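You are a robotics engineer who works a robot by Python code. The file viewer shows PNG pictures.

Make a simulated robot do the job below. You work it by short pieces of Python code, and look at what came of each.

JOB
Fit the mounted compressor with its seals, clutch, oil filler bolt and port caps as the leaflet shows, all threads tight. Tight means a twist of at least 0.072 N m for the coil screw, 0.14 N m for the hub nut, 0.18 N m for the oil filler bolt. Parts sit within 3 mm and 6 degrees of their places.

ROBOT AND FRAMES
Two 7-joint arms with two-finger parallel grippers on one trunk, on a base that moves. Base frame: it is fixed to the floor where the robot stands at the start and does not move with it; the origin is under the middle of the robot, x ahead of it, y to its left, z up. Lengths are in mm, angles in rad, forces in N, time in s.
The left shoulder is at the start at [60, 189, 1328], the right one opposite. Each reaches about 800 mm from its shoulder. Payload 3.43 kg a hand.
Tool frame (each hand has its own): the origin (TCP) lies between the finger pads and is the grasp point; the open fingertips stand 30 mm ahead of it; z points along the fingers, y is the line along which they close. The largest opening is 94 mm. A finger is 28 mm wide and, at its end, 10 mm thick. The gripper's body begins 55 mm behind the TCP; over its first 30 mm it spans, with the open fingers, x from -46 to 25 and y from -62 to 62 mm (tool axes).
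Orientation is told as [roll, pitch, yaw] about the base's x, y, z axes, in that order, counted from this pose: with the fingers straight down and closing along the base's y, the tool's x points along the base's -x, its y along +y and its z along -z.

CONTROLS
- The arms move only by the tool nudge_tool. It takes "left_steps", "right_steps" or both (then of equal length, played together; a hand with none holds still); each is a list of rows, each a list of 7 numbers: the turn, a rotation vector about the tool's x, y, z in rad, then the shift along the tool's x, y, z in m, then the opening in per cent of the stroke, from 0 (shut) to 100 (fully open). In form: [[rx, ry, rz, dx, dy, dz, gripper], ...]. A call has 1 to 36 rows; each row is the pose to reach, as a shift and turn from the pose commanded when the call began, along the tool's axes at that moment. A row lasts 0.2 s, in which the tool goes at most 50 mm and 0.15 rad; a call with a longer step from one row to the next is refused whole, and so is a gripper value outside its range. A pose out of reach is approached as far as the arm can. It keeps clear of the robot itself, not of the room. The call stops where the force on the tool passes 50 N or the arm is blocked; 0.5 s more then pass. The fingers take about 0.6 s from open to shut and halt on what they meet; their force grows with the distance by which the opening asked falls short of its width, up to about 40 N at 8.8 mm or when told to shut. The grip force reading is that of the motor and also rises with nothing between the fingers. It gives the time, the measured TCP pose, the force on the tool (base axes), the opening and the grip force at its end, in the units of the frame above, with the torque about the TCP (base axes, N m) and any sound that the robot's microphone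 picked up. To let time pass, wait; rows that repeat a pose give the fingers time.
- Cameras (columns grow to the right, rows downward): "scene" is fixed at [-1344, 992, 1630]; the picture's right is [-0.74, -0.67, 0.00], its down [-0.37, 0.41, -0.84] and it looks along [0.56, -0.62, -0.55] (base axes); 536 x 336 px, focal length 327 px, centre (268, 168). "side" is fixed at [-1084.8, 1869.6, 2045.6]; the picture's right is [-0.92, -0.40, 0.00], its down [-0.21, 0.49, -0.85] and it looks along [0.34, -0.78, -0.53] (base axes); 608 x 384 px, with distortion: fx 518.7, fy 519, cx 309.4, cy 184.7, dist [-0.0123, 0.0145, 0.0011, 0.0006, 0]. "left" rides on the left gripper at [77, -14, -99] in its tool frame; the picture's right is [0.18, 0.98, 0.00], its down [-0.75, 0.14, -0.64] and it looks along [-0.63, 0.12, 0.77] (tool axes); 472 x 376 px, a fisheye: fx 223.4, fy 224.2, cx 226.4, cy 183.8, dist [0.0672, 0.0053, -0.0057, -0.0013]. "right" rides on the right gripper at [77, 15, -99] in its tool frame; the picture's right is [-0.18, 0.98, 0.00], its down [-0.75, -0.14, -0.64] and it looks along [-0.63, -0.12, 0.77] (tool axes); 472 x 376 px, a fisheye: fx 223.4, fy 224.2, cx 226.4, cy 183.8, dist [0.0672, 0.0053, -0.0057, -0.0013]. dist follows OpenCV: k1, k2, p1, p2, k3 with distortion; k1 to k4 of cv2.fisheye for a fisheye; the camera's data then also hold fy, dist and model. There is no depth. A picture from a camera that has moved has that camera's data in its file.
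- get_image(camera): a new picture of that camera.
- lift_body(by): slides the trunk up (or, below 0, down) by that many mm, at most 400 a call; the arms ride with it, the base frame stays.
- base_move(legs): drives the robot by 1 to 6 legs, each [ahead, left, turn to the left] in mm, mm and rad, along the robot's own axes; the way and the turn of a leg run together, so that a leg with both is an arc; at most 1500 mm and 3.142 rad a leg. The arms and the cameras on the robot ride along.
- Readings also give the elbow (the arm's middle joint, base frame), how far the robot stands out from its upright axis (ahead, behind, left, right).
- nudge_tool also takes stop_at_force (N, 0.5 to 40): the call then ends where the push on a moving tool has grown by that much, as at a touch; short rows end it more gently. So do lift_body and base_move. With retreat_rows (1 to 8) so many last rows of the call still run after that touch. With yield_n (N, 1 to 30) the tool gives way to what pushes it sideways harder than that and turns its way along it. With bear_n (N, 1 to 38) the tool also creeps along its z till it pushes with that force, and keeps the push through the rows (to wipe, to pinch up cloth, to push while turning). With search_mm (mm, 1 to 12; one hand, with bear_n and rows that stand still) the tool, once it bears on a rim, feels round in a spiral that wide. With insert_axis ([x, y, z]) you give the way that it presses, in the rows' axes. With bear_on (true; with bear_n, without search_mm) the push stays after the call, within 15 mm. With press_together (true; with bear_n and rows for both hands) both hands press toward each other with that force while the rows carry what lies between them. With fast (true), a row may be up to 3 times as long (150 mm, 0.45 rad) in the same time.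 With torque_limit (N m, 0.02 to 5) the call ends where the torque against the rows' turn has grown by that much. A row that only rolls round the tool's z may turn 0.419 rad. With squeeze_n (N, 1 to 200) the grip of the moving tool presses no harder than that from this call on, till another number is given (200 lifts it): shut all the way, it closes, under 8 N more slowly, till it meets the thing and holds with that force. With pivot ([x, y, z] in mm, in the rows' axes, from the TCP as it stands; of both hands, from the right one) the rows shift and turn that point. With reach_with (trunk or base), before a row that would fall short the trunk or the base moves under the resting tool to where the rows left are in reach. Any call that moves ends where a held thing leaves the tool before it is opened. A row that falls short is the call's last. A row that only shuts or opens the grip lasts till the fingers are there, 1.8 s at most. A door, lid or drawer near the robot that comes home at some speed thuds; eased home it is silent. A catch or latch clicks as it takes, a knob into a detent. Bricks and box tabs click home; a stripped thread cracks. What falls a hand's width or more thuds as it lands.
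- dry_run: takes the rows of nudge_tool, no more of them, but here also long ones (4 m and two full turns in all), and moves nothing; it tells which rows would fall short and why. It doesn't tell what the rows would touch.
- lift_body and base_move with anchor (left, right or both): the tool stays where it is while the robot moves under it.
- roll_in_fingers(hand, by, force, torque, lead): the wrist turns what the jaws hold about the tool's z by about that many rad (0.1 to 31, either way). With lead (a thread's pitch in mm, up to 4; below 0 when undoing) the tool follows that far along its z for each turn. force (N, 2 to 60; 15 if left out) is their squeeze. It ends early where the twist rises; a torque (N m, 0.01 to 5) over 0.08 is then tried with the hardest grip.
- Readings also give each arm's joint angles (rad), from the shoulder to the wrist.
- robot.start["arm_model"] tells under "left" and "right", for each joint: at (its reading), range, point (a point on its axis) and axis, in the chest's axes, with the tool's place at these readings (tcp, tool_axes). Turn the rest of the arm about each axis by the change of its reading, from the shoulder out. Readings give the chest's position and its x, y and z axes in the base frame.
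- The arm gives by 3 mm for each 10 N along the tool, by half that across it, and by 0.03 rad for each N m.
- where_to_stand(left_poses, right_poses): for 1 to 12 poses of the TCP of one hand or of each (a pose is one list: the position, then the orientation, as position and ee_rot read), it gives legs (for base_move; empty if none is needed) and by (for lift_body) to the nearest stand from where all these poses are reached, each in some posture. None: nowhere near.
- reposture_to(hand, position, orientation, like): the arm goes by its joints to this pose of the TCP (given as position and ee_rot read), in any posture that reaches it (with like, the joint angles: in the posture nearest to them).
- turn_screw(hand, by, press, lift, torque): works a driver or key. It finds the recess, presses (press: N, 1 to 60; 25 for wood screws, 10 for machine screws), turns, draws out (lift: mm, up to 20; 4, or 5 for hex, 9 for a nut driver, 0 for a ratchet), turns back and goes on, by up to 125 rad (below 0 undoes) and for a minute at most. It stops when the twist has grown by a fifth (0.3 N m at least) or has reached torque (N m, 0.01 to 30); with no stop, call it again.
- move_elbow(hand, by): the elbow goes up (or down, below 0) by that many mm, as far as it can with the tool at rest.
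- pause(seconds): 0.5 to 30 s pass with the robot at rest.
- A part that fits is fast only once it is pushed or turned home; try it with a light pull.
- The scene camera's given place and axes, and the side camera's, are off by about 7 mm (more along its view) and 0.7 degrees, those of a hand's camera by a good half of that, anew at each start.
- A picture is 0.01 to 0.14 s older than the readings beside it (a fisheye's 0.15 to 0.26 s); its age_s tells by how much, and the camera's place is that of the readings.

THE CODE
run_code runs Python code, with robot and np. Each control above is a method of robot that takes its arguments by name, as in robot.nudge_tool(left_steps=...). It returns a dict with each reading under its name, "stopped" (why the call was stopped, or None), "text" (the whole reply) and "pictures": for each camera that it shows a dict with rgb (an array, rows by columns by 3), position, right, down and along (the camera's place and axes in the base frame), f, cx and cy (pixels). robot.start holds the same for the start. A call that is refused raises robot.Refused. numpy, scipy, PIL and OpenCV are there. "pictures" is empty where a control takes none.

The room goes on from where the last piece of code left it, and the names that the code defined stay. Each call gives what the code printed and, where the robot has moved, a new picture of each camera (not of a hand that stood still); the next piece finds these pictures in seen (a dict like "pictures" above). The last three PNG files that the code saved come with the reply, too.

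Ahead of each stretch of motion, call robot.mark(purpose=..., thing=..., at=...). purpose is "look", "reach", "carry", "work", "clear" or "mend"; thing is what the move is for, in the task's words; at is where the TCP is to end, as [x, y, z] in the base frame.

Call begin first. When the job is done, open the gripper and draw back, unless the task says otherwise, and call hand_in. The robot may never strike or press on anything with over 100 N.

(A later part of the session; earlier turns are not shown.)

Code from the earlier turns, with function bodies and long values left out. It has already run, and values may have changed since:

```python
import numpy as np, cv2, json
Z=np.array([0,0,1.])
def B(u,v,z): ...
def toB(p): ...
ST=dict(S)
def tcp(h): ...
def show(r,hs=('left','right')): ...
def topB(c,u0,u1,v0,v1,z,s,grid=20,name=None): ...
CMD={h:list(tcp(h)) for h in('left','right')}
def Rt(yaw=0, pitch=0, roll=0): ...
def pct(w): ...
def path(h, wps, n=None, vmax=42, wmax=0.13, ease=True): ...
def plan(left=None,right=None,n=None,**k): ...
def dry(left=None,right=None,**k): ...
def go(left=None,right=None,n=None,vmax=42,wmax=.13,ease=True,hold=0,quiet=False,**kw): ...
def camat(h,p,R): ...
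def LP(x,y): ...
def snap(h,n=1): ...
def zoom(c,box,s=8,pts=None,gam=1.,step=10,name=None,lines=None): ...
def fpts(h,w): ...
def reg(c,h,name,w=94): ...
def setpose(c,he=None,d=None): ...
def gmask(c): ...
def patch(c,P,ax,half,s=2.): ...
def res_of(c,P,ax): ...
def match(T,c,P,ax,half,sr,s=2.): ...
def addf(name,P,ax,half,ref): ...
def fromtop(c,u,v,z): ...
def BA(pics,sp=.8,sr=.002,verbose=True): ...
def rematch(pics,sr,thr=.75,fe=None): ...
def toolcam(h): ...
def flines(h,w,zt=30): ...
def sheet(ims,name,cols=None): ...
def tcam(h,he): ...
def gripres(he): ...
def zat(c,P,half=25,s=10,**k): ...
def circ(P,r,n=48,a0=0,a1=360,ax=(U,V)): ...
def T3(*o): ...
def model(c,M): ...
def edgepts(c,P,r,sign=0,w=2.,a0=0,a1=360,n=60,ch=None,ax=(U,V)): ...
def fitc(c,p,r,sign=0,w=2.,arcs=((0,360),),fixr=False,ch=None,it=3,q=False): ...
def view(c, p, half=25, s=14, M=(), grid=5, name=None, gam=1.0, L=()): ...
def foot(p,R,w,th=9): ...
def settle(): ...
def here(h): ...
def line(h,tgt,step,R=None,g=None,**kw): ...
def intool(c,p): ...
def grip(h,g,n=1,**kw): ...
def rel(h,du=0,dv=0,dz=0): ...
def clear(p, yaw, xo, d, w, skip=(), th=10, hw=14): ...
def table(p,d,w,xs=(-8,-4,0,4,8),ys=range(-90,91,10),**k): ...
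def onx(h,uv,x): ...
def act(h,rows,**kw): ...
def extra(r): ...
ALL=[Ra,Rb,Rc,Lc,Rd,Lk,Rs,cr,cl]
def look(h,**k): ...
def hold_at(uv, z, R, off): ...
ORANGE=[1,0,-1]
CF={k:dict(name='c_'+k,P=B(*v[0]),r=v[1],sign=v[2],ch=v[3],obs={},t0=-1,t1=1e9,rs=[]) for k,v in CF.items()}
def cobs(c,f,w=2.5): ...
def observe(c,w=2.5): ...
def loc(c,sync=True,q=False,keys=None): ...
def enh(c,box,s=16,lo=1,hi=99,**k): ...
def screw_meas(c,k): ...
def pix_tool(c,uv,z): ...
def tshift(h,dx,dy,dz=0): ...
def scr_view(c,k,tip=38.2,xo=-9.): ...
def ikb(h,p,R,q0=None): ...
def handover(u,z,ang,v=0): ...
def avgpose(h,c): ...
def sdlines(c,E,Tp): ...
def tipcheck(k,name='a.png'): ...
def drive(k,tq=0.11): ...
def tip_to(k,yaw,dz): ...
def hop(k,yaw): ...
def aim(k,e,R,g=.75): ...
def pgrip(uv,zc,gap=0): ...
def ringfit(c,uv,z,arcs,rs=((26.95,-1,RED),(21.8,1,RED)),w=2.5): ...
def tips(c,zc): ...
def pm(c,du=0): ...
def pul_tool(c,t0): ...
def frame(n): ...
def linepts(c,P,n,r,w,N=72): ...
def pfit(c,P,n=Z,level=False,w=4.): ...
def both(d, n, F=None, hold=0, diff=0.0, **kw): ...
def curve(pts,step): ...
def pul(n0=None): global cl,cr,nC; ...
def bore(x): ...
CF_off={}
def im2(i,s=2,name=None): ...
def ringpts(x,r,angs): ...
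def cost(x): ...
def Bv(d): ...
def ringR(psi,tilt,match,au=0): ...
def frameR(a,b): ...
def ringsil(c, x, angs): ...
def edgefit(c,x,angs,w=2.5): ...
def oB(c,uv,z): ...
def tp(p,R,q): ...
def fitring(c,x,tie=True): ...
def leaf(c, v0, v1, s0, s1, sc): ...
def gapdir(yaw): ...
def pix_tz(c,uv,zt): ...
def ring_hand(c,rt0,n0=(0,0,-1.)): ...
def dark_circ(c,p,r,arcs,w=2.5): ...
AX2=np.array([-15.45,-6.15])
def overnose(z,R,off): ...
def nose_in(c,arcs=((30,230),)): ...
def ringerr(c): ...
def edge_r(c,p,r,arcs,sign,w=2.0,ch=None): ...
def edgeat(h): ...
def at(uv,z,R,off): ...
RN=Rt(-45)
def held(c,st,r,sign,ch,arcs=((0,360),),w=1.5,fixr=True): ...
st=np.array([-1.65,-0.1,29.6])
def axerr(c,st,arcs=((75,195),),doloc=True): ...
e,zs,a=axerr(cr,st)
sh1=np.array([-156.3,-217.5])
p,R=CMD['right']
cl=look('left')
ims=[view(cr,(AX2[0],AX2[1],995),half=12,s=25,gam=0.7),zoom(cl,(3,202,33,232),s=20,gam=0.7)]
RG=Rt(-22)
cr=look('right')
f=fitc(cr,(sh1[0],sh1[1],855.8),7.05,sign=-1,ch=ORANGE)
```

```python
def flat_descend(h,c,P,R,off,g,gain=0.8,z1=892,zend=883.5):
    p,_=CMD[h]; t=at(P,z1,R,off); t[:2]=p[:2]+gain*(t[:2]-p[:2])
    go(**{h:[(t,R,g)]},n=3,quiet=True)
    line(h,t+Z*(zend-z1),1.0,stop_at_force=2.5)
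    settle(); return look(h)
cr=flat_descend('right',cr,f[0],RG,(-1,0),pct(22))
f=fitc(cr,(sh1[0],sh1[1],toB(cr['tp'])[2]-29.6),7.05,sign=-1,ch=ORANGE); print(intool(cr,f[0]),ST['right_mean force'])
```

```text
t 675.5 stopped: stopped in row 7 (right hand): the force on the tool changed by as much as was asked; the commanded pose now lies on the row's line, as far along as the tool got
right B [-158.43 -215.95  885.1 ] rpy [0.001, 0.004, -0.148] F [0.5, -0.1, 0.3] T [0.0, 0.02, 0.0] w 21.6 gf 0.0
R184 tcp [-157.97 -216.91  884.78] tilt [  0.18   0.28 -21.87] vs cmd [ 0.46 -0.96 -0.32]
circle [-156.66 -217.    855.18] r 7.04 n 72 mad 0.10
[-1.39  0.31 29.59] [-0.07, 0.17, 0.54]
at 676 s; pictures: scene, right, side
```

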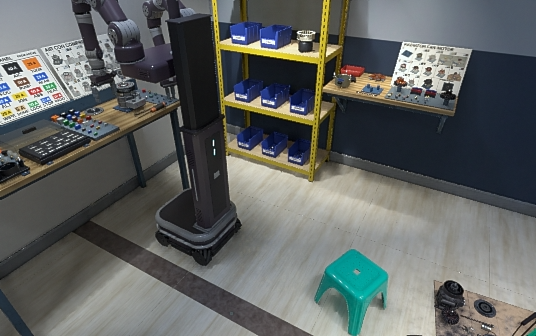

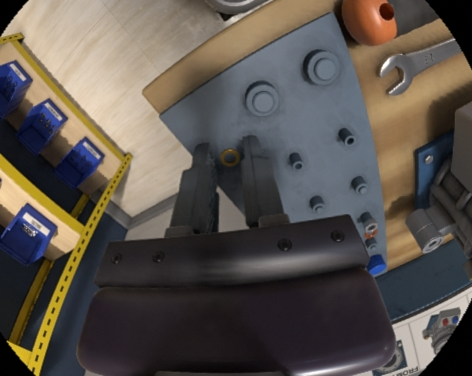

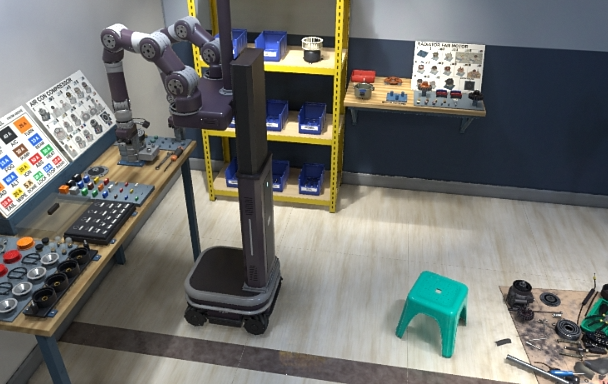

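```python
r=act('right',[[0,0,0,0,0,0.6e-3,pct(22)],[0,0,0,0,0,0.6e-3,0],[0,0,0,0,0,0.6e-3,0]],squeeze_n=12)
CF_off['sh1']=CF.pop('sh1')
if 11.5<ST['right_grip_width']<14.5:
    st=np.array([-1.4,-0.1,29.6])
    robot.mark(purpose='carry',thing='shim',at=list(overnose(997,RN,st)))
    p,R=CMD['right']
    r=go(right=[(p+Z*30,R,0),(B(-125,-170,990),Rt(-28),0),(B(-60,-70,1058),Rt(-38),0),(overnose(1023,RN,st),RN,0)],n=17)
    settle()
    cr=look('right'); cl=look('left')
    print(held(cr,st,3.65,1,ORANGE,fixr=False), held(cr,st,7.15,-1,ORANGE,arcs=((-180,-20),(80,180)),fixr=False))
    e,zs,a=axerr(cr,st)
    ims=[view(cr,(a[0],a[1],zs),half=12,s=25,M=[(tuple(toB(cr['tp']+cr['tR']@st)),4.2),(tuple(toB(cr['tp']+cr['tR']@st)),7.1)],gam=0.7),zoom(cl,(0,217,30,247),s=20,gam=0.7)]
    sheet(ims,'a.png',cols=2)
```

```text
t 677.3 stopped: None
right B [-158.77 -215.66  884.9 ] rpy [0.0, -0.001, -0.149] F [1.3, 0.6, 2.9] T [0.06, -0.02, -0.04] w 12.5 gf 9.6
right meas-target [ 1.71  0.44 -1.3 ]
t 681.2 stopped: None
right B [ -14.66   -4.65 1051.3 ] rpy [0.0, -0.001, -0.553] F [0.0, -0.3, -0.3] T [-0.02, -0.01, 0.02] w 12.4 gf 9.3
R185 tcp [ -13.89   -4.11 1052.69] tilt [  0.05   0.   -44.94] vs cmd [2.48 0.98 0.09]
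L186 tcp [-106.09  178.34 1009.07] tilt [-0.14  0.15  0.18] vs cmd [ 0.76  0.71 -0.16]
circle [ -12.62   -5.85 1023.09] r 3.57 n 72 mad 0.10
circle [ -12.49   -5.43 1023.09] r 7.11 n 52 mad 0.13
[-2.13 -0.36 29.6 ] [-1.92  0.03 29.6 ]
axis [-15.34  -6.34] part [ -12.83   -4.89 1022.46] err [2.51 1.45]
at 682 s; pictures: scene, right, side, a.png
```

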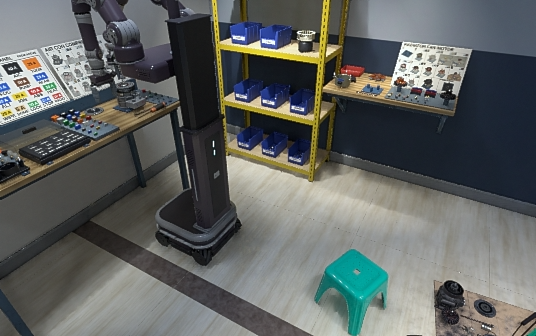

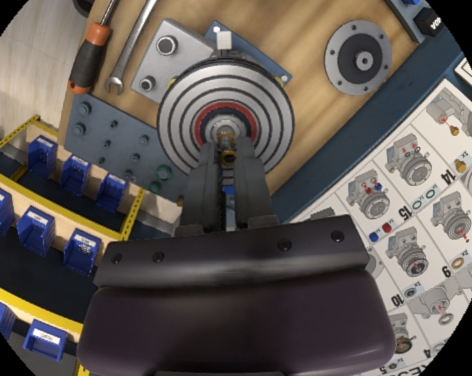

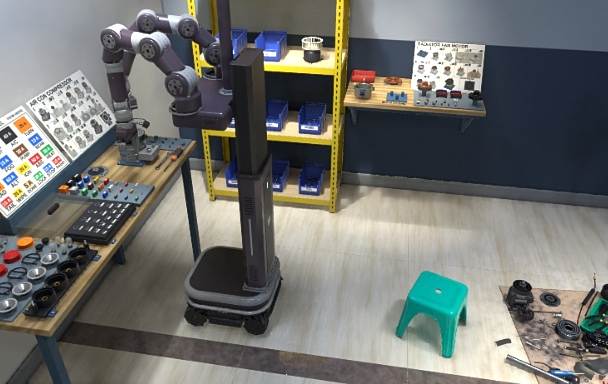

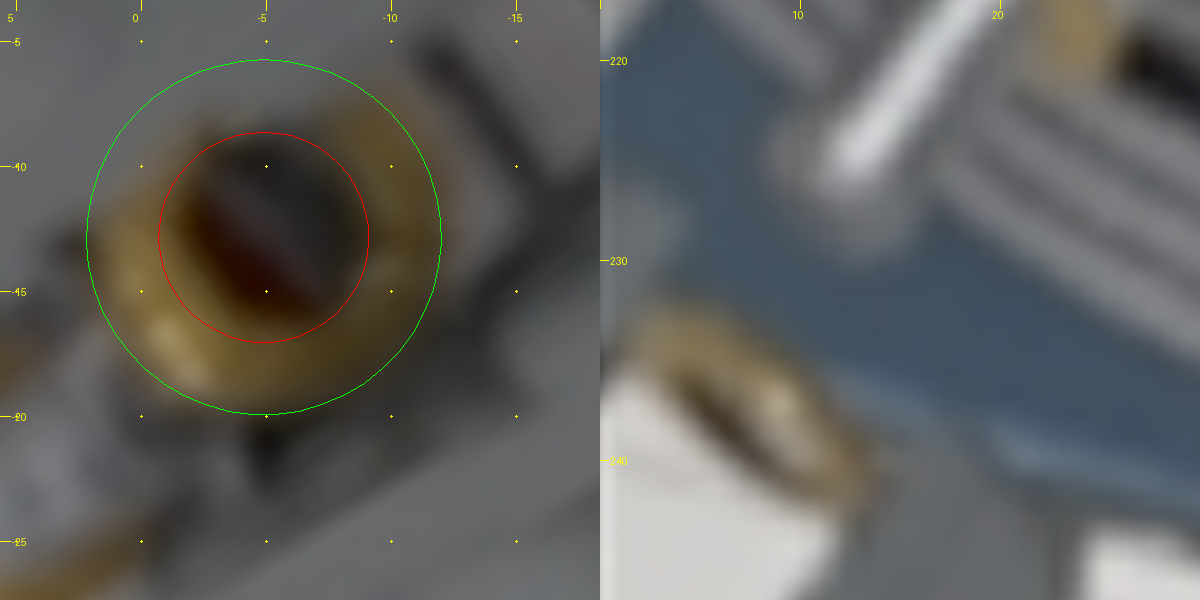

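```python
st=np.array([-2.0,-0.1,29.6])
def show(cr,cl,a,zs,st,ri=4.2,box=(0,210,30,240)):
    ims=[view(cr,(a[0],a[1],zs),half=12,s=25,M=[((a[0],a[1],1011.8),4),(tuple(toB(cr['tp']+cr['tR']@st)),ri)],gam=0.7),zoom(cl,box,s=20,gam=0.7)]
    sheet(ims,'a.png',cols=2)
e,zs,a=axerr(cr,st,doloc=False)
p,R=CMD['right']
r=go(right=[(p+Bv((-0.7*e[0],-0.7*e[1],1014.0-zs)),RN,0)],n=6,hold=2)
settle()
cr=look('right'); cl=look('left')
e,zs,a=axerr(cr,st); show(cr,cl,a,zs,st)
```

```text
axis [-15.34  -6.34] part [ -12.41   -5.32 1022.46] err [2.93 1.03]
right meas-target [-1.69 -1.27  0.8 ]
Traceback (most recent call last):
  File "code154", line 7, in <module>
    r=go(right=[(p+Bv((-0.7*e[0],-0.7*e[1],1014.0-zs)),RN,0)],n=6,hold=2)
  File "code8", line 51, in go
    if not quiet: show(r,pl.keys())
                  ~~~~^^^^^^^^^^^^^
TypeError: show() missing 3 required positional arguments: 'a', 'zs', and 'st'
at 684 s; pictures: scene, right, side
```

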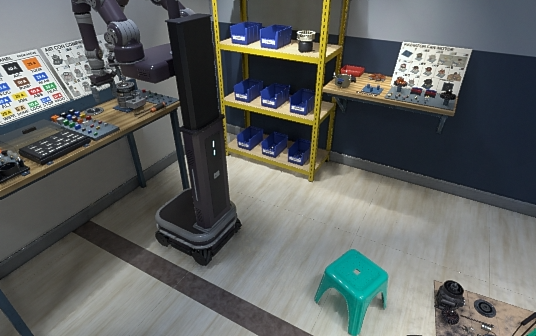

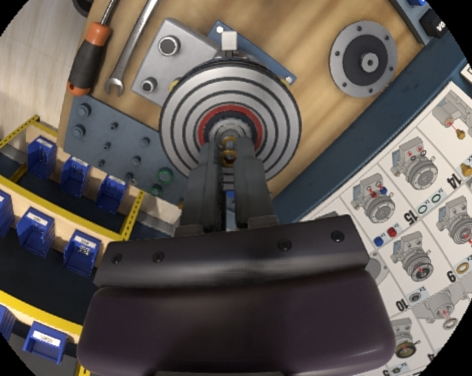

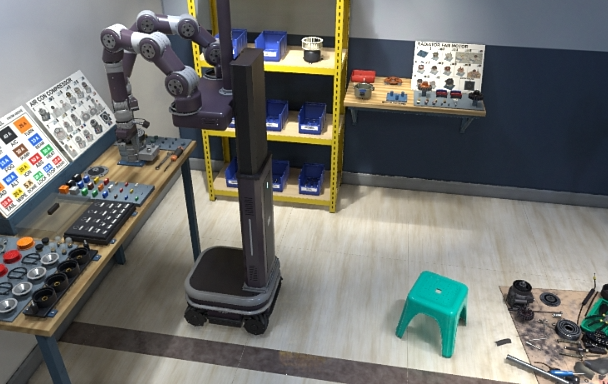

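```python
show2=show
def show(r,hs=('left','right')):
    print('t',r['time'],'stopped:',r['stopped'])
    for h in hs:
        if h+'_position' in r:
            print(h,'B',np.round(toB(np.array(r[h+'_position'],float)),2),'rpy',r[h+'_ee_rot'],'F',r[h+'_ft_force'],'T',r[h+'_torque'],'w',r[h+'_grip_width'],'gf',r[h+'_grip_force'])
    for l in r['text'].split('\n'):
        if any(k in l.lower() for k in('sound','click','crack','thud')): print('SOUND',l)
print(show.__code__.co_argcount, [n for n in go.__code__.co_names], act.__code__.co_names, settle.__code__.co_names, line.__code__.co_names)
settle()
cr=look('right'); cl=look('left')
e,zs,a=axerr(cr,st); show2(cr,cl,a,zs,st)
```

```text
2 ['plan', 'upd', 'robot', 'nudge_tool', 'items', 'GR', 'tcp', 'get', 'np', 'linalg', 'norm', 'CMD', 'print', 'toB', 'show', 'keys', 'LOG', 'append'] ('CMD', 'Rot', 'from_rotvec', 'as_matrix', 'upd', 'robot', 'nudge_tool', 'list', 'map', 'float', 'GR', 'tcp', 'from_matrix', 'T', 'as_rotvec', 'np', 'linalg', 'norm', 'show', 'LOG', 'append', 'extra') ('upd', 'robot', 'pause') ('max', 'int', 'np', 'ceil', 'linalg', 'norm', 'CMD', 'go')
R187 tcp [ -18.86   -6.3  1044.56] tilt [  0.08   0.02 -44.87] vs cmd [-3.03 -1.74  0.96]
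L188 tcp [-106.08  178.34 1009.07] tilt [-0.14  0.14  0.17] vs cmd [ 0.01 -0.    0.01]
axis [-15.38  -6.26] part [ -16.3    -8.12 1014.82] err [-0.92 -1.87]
at 684 s; pictures: scene, side, a.png
```

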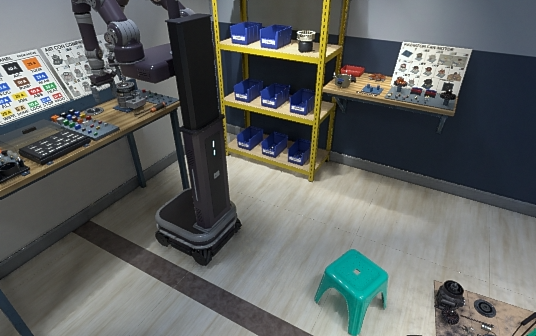

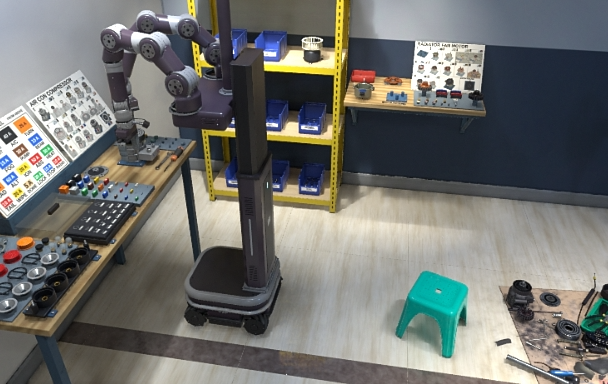

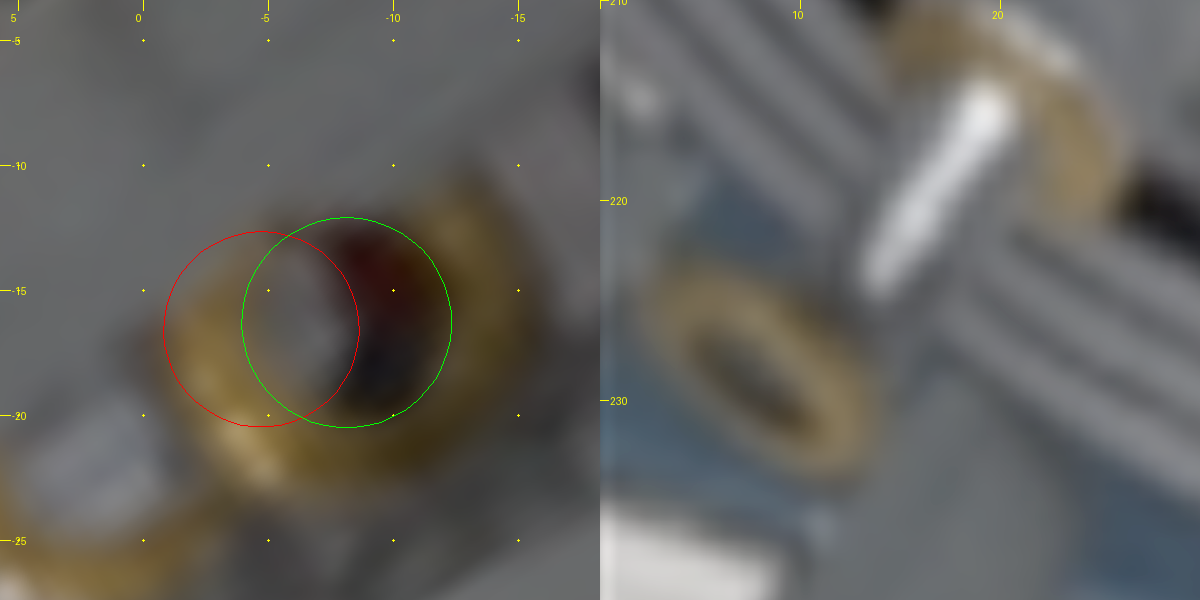

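```python
p,R=CMD['right']
r=go(right=[(p+Bv((0.8,1.5,-1.8)),R,0)],n=3,hold=1)
settle()
cr=look('right'); cl=look('left')
e,zs,a=axerr(cr,st); show2(cr,cl,a,zs,st)
```

```text
right meas-target [-0.21  1.9   0.58]
t 685.2 stopped: None
right B [ -17.11   -3.25 1043.2 ] rpy [0.002, -0.001, -0.551] F [-0.7, -0.7, -0.2] T [-0.02, -0.01, 0.01] w 12.5 gf 9.0
R189 tcp [ -17.75   -5.12 1043.38] tilt [  0.17  -0.09 -44.91] vs cmd [-0.86  0.04  0.75]
L190 tcp [-106.08  178.34 1009.07] tilt [-0.14  0.14  0.17] vs cmd [0. 0. 0.]
axis [-15.62  -6.3 ] part [ -16.32   -6.51 1013.43] err [-0.7  -0.21]
at 686 s; pictures: scene, side, a.png
```

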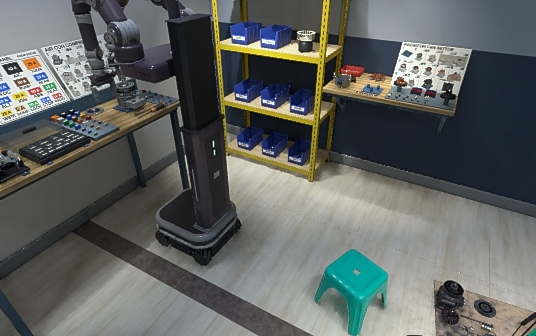

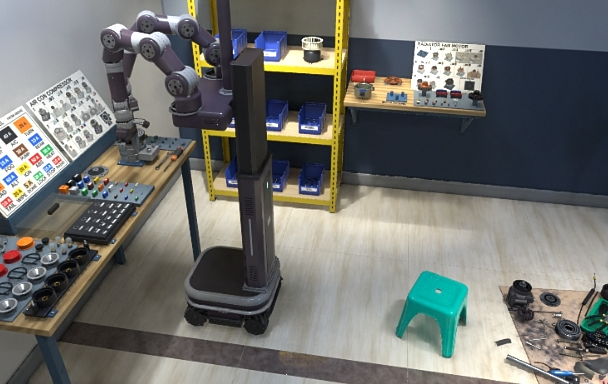

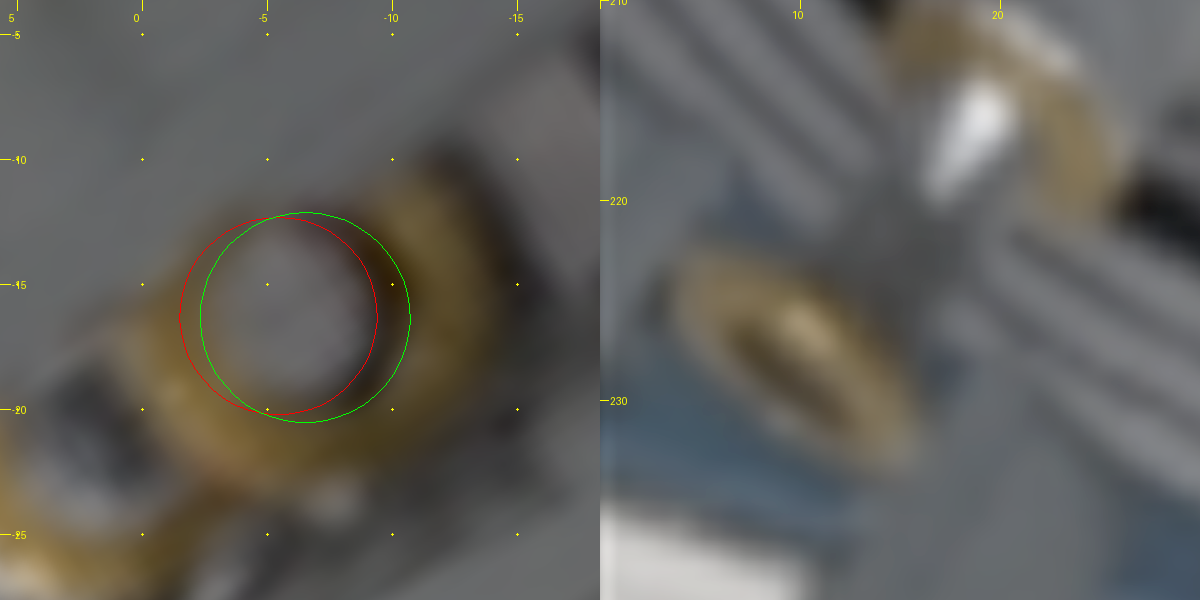

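```python
p,R=CMD['right']
r=go(right=[(p+Bv((0.6,0.2,-0.8)),R,0),(p+Bv((0.6,0.2,-4.5)),R,0)],n=6,ease=False,stop_at_force=1.5)
if not r['stopped']:
    r=go(right=[(p+Bv((0.3,0.2,-15.5)),R,0)],n=7,ease=False,stop_at_force=2)
settle()
cr=look('right'); cl=look('left')
e,zs,a=axerr(cr,st); print(ST['right_mean force']); show2(cr,cl,a,zs,st,box=(3,202,33,232))
```

```text
t 687.1 stopped: stopped in row 4 (right hand): the force on the tool changed by as much as was asked; the commanded pose now lies on the row's line, as far along as the tool got
right B [ -16.21   -3.36 1041.  ] rpy [0.002, -0.001, -0.551] F [0.3, -0.4, 0.4] T [0.0, 0.05, 0.03] w 12.5 gf 10.0
R191 tcp [ -17.08   -5.32 1040.93] tilt [  0.04  -0.03 -44.91] vs cmd [-0.87 -1.95 -0.07]
L192 tcp [-106.17  178.36 1009.08] tilt [-0.15  0.14  0.18] vs cmd [-0.09  0.02  0.01]
axis [-15.54  -6.27] part [ -15.1    -6.64 1011.3 ] err [ 0.44 -0.38]
[0.08, 0.3, 0.05]
at 688 s; pictures: scene, side, a.png
```

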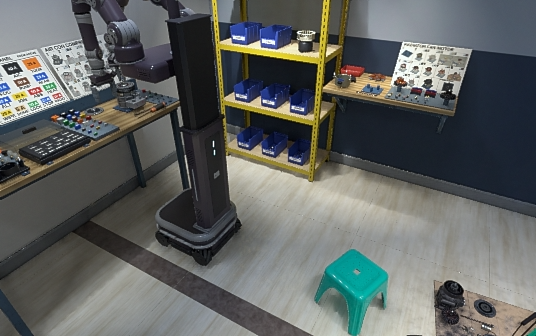

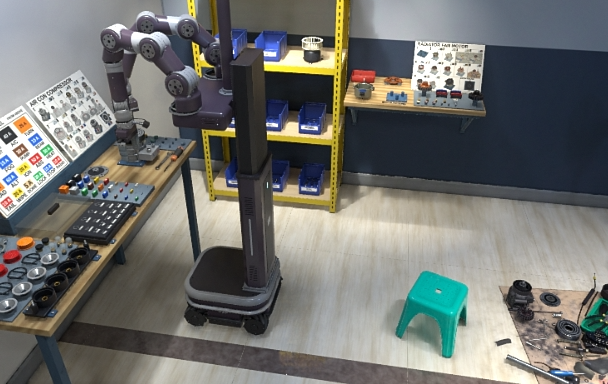

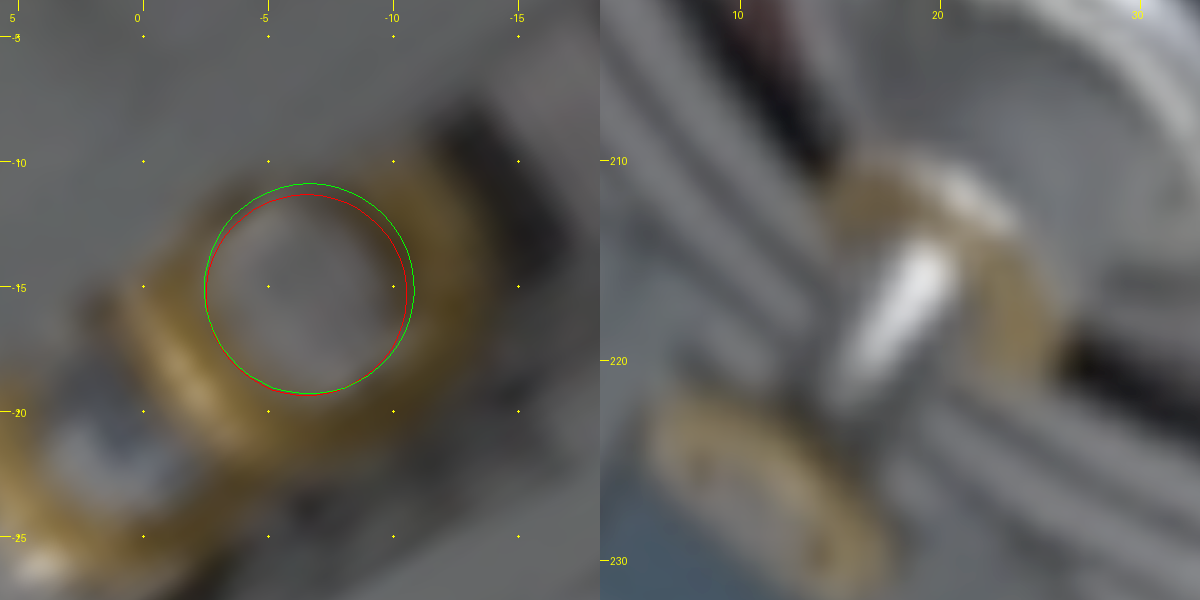

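```python
p,R=CMD['right']
r=go(right=[(p+Bv((-0.3,0.3,-1.2)),R,0),(p+Bv((-0.5,0.3,-14.0)),R,0)],n=10,ease=False,stop_at_force=2.5)
settle()
cr=look('right'); cl=look('left')
e,zs,a=axerr(cr,st); print(ST['right_mean force']); show2(cr,cl,a,zs,st,box=(3,202,33,232))
```

```text
t 690.4 stopped: stopped in row 10 (right hand): the force on the tool changed by as much as was asked; the commanded pose now lies on the row's line, as far along as the tool got
right B [ -16.73   -4.27 1028.1 ] rpy [0.002, -0.001, -0.551] F [0.2, -0.2, -0.2] T [0.01, -0.01, 0.0] w 12.5 gf 9.6
R193 tcp [ -17.37   -4.26 1027.51] tilt [  0.05  -0.17 -44.93] vs cmd [-0.64  0.01 -0.59]
L194 tcp [-106.07  178.34 1009.08] tilt [-0.14  0.14  0.17] vs cmd [ 0.09 -0.02 -0.  ]
axis [-15.64  -5.94] part [-15.84  -5.89 998.14] err [-0.2   0.04]
[-0.17, 0.16, -0.08]
at 691 s; pictures: scene, right, side, a.png
```

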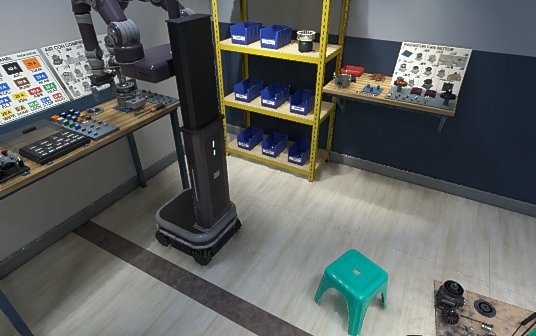

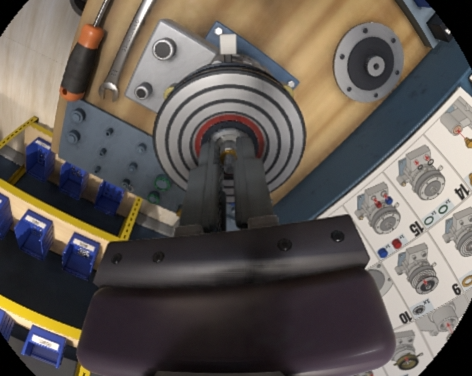

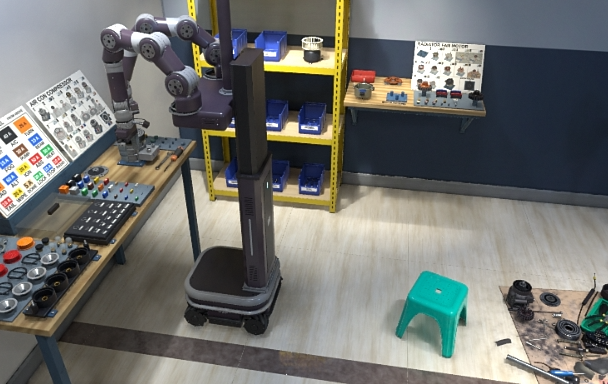

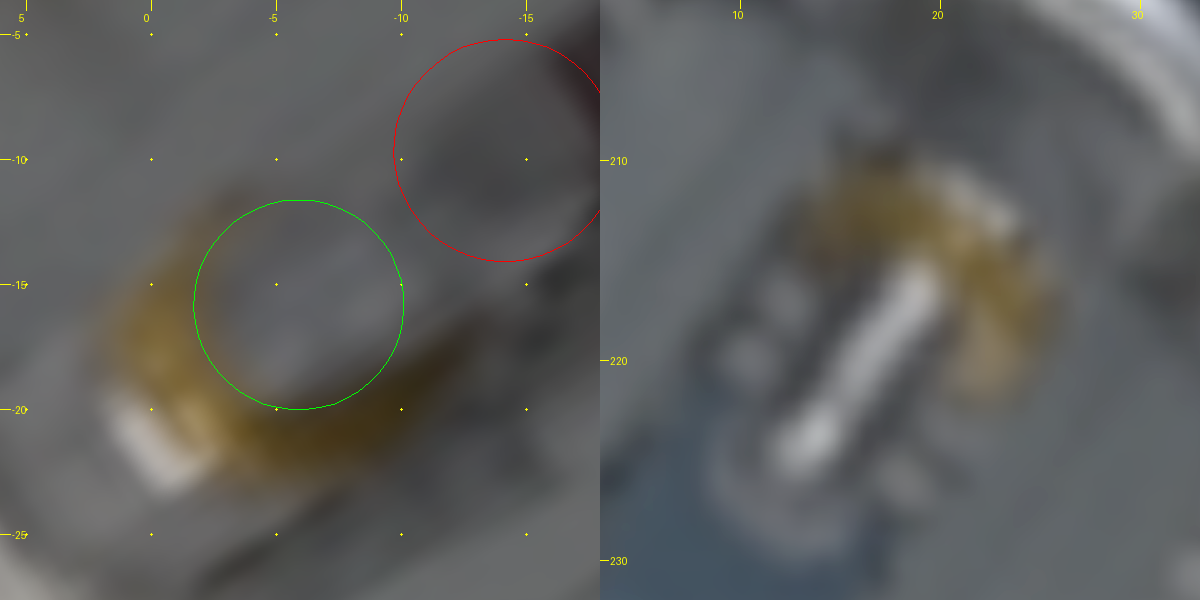

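```python
p,R=CMD['right']
robot.mark(purpose='clear',thing='shim',at=list(p+Z*25))
r=go(right=[(p,R,pct(23))],n=1,hold=1,quiet=True)
r=go(right=[(p+Z*25,R,pct(23))],n=3,quiet=True)
cl=look('left'); cr=look('right',sync=False)
ims=[view(cr,(AX2[0],AX2[1],997),half=12,s=25,gam=0.7),zoom(cl,(3,202,33,232),s=20,gam=0.7)]
sheet(ims,'a.png',cols=2)
hub=np.array([104.5,144.8]); wa=np.array([-68,-227.7]); RW_=Rt(-50); RH=Rt(0)
LW=[(B(20,165,985),RH,pct(60)),(at(hub,915,RH,(0,0)),RH,pct(38))]
RW=[(B(-45,-110,1040),Rt(-47),pct(24)),(at(wa+np.array([2,12]),960,RW_,(6,0)),RW_,pct(24)),(at(wa,912,RW_,(6,0)),RW_,pct(24))]
dry(left=LW,right=RW)
```

```text
L195 tcp [-106.2   178.27 1009.07] tilt [-0.14  0.14  0.18] vs cmd [-0.13 -0.07 -0.01]
R196 tcp [ -17.51   -4.24 1050.64] tilt [  0.05  -0.12 -44.9 ] vs cmd [-0.24  0.12 -2.09]
8 rows; every row is in reach
at 693 s; pictures: scene, right, side, a.png
```

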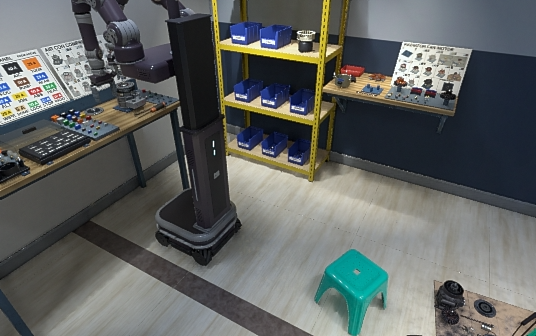

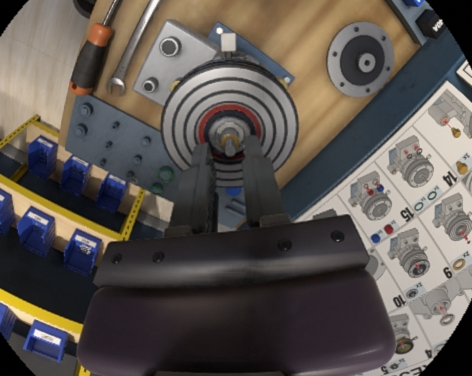

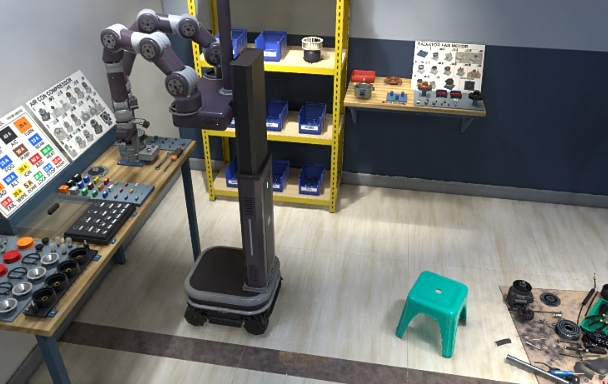

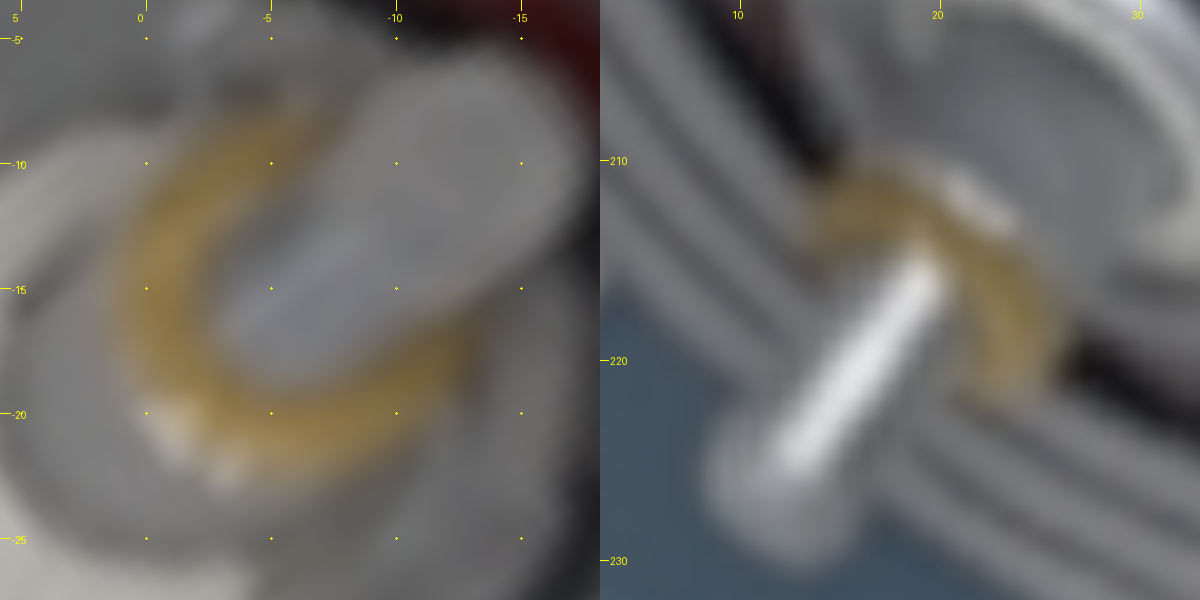

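```python
robot.mark(purpose='reach',thing='hub plate',at=list(at(hub,887,RH,(0,0))))
r=go(left=LW,right=RW,n=14)
settle()
cl=look('left'); loc(cl); cr=look('right'); loc(cr)
im2(len(ALL)-2,2,'a.png')
f=fitc(cl,(hub[0],hub[1],855.7),36,sign=1); 
view(cl,(hub[0],hub[1],865.5),half=22,s=20,name='b.png',M=[((hub[0],hub[1],865.5),13),((hub[0],hub[1],865.5),4.2)])
```

```text
left meas-target [-177.97   32.56   91.  ]
right meas-target [ 29.85 168.06 137.  ]
t 694.1 stopped: None
left B [ -73.47  177.36 1006.  ] rpy [0.0, -0.001, 0.234] F [-0.2, -0.1, -0.3] T [0.0, -0.01, 0.02] w 81.2 gf 0.1
right B [ -34.3   -64.23 1049.  ] rpy [-0.002, -0.007, -0.577] F [-0.1, -0.6, 0.3] T [0.0, 0.0, 0.04] w 23.6 gf 0.1
L197 tcp [ -74.56  176.36 1005.69] tilt [ 0.01 -0.14  0.13] vs cmd [-1.09 -1.   -0.31]
loc ['portL', 'portR', 'psL', 'hubdark'] d [0.25 0.26 0.54] px 0.09 tcp [ -74.31  176.62 1006.22]
R198 tcp [ -36.45  -64.24 1048.58] tilt [ -0.09  -0.26 -46.3 ] vs cmd [-2.16 -0.01 -0.42]
loc ['portR', 'psR', 'hubdark', 'cu'] d [ 2.25 -1.06  0.38] px 0.05 tcp [ -34.21  -65.3  1048.96]
circle [103.97 144.87 855.7 ] r 35.84 n 72 mad 0.18
at 695 s; pictures: scene, right, left, side, a.png, b.png
```

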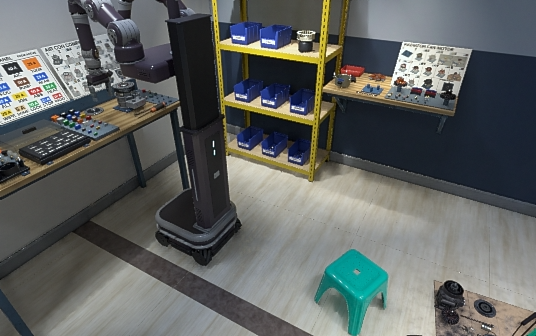

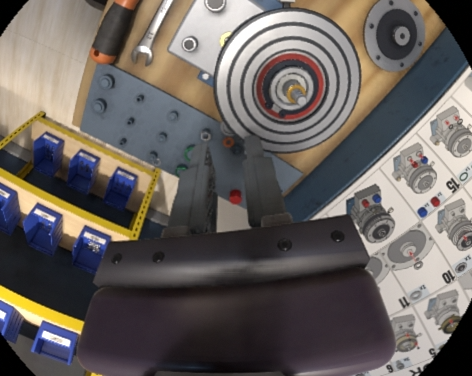

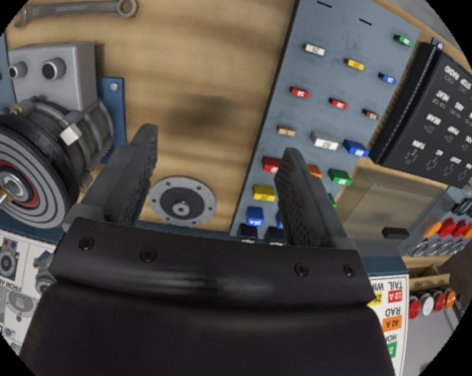

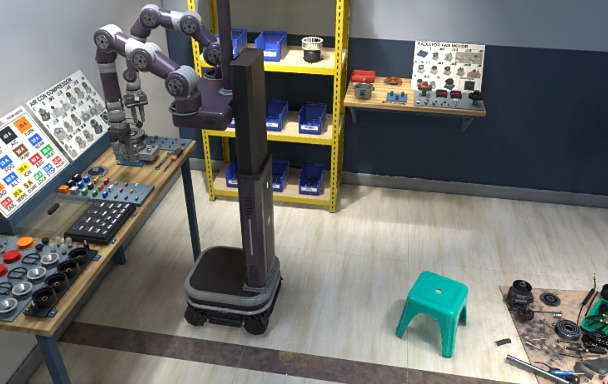

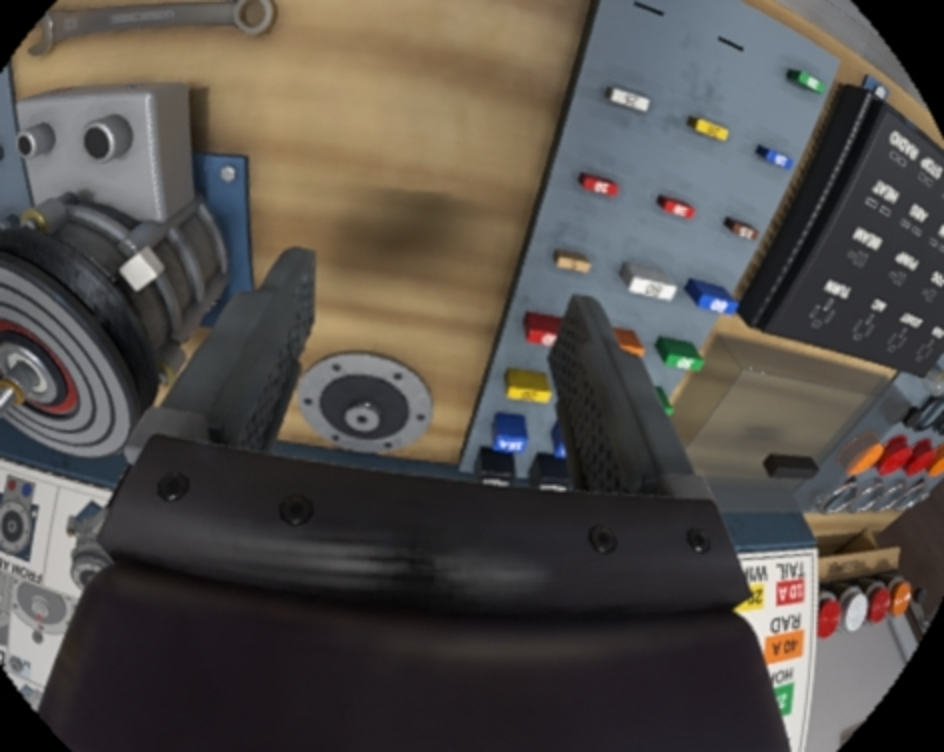

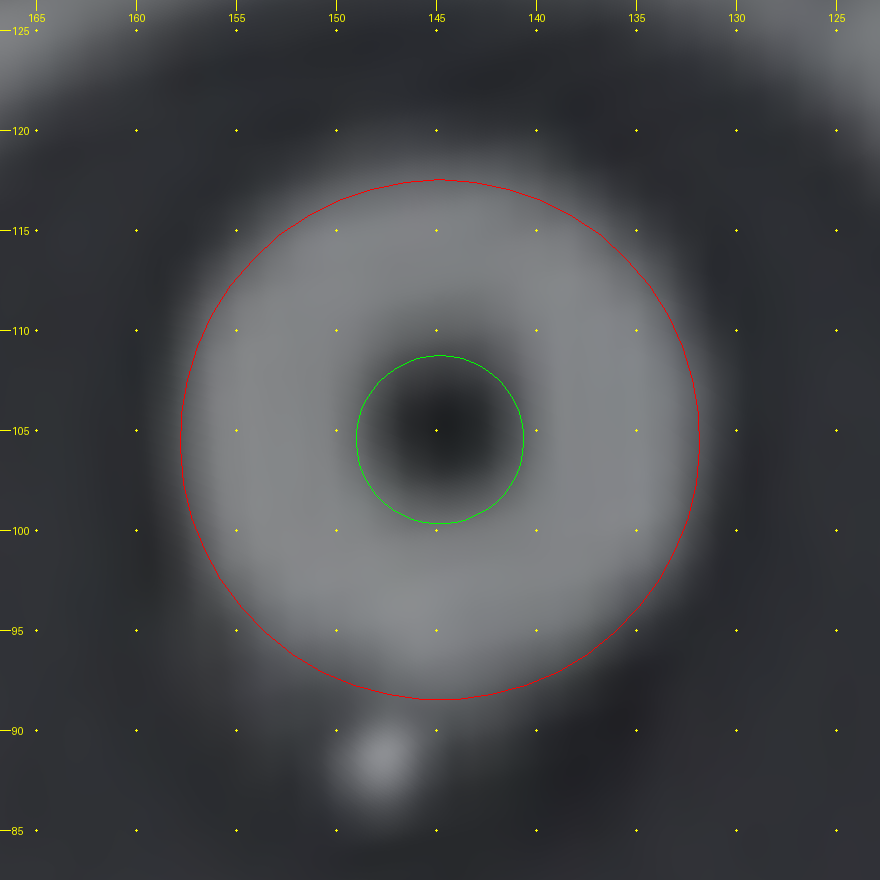

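```python
print(r['text'])
```

```text
time: 694.1
left_position: [422.7, 370.7, 1006.0]
left_ee_rot: [0.0, -0.001, 0.234]
left_ft_force: [-0.2, -0.1, -0.3]
left_torque: [0.0, -0.01, 0.02]
left_grip_width: 81.2
left_grip_force: 0.1
left_joint angles: [-0.082, 1.009, -0.028, 2.155, -1.0, 0.002, 1.094]
left_elbow: [380.7, 364.3, 1485.4]
left hand out of reach, approached as far as the arm can: row 3 (row 3: the arm can't take that pose from this posture; short by 19.0 mm and 0.0 rad)
right_position: [516.4, 144.6, 1049.0]
right_ee_rot: [-0.002, -0.007, -0.577]
right_ft_force: [-0.1, -0.6, 0.3]
right_torque: [0.0, 0.0, 0.04]
right_grip_width: 23.6
right_grip_force: 0.1
right_joint angles: [-0.297, 0.641, 0.517, 1.641, -0.017, 0.339, 1.112]
right_elbow: [405.4, 84.1, 1497.6]
left joints allow a turn about the tool's z of: [5.934, -5.76]
right joints allow a turn about the tool's z of: [1.92, -4.014]
trunk travel left (down, up): [-910.0, 80.0]
robot x, y, heading: [86.1, 127.3, 0.222]
stands out: [477.0, 263.0, 263.0, 270.0]
chest position: [87.1, 128.0, 1339.3]
chest axes: [[0.9752, 0.2212, -0.0022], [-0.2212, 0.9752, -0.0005], [0.002, 0.0009, 1.0]]
at 695 s; pictures: none, as the robot has not moved
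```

```python
LW=[(B(20,165,985),RH,pct(60)),(at(hub,915,RH,(0,0)),RH,pct(38))]
RW=[(B(-45,-120,1030),Rt(-47),pct(24)),(at(wa+np.array([2,12]),960,RW_,(6,0)),RW_,pct(24)),(at(wa,912,RW_,(6,0)),RW_,pct(24))]
dry(left=LW,right=RW,n=12)
dry(left=LW,n=12)
print(robot.start['arm_model']['left'])
```

```text
12 rows; every row is in reach
12 rows; every row is in reach
{'at': [0.29897, 0.46286, 0.12654, 1.85371, 0.00017, 0.69831, -0.29897], 'range': [[-2.25147, 2.25147], [-0.31416, 2.70526], [-0.45379, 1.65806], [0.03491, 2.56563], [-2.86234, 2.86234], [-2.00713, 0.95993], [-3.00197, 3.00197]], 'point': [[58.4, 188.1, -99.4], [58.3, 188.0, 0.6], [125.8, 208.8, 142.8], [237.5, 243.2, 255.6], [316.2, 267.5, 211.8], [429.4, 302.4, 71.1], [429.5, 302.4, 1.1]], 'axis': [[-0.0013, -0.0006, 1.0], [-0.2945, 0.9557, 0.0002], [-0.2945, 0.9557, 0.0002], [-0.2945, 0.9557, 0.0002], [-0.6156, -0.1898, 0.7648], [-0.2945, 0.9556, 0.0001], [-0.0016, -0.0006, 1.0]], 'slides': [False, False, False, False, False, False, False], 'tcp': [429.7, 302.5, -133.9], 'tool_axes': [[-1.0, 0.0, -0.0016], [0.0, 1.0, 0.0006], [0.0016, 0.0006, -1.0]]}
at 695 s; pictures: scene, side
```

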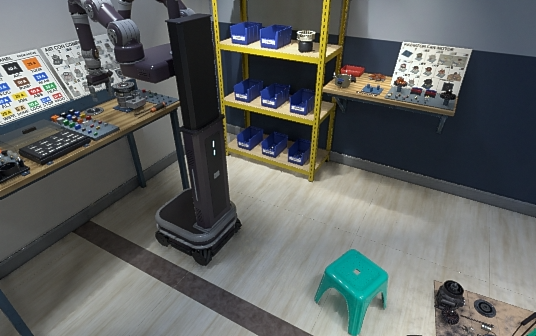

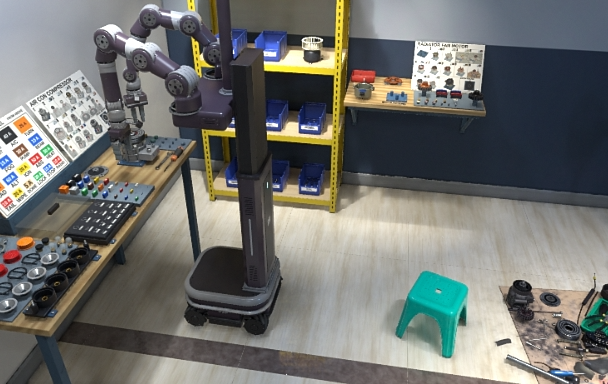

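```python
LW=[(B(20,165,990),RH,pct(60)),(at(hub,920,RH,(0,0)),RH,pct(38))]
r=go(left=LW,right=RW,n=12)
print([l for l in r['text'].split('\n') if 'reach' in l])
settle()
cl=look('left'); loc(cl); cr=look('right'); loc(cr)
im2(len(ALL)-2,2,'a.png')
f=fitc(cl,(hub[0],hub[1],855.7),36,sign=1); 
view(cl,(hub[0],hub[1],865.5),half=22,s=20,name='b.png',M=[((hub[0],hub[1],865.5),13),((hub[0],hub[1],865.5),4.2)])
```

```text
left meas-target [0.46 0.14 1.7 ]
right meas-target [-0.61  3.56 -1.2 ]
t 698.9 stopped: None
left B [104.96 144.94 921.7 ] rpy [0.001, 0.003, 0.232] F [-0.3, -0.4, 1.1] T [-0.02, -0.03, 0.0] w 37.8 gf 0.0
right B [ -64.76 -228.74  910.8 ] rpy [-0.001, 0.006, -0.64] F [-0.2, 0.4, 0.6] T [0.02, 0.03, -0.01] w 23.6 gf 0.0
[]
L199 tcp [105.83 145.66 922.22] tilt [ 0.06  0.22 -0.12] vs cmd [1.33 0.86 2.22]
loc: too few []
R200 tcp [ -65.12 -228.96  910.14] tilt [  0.02   0.42 -50.02] vs cmd [-0.97  3.34 -1.86]
loc ['cu', 'nut'] d [ 0.8  -1.05  0.14] px 0.09 tcp [ -64.32 -230.    910.28]
circle [104.91 146.15 855.7 ] r 36.05 n 69 mad 0.06
at 699 s; pictures: scene, right, left, side, a.png, b.png
```

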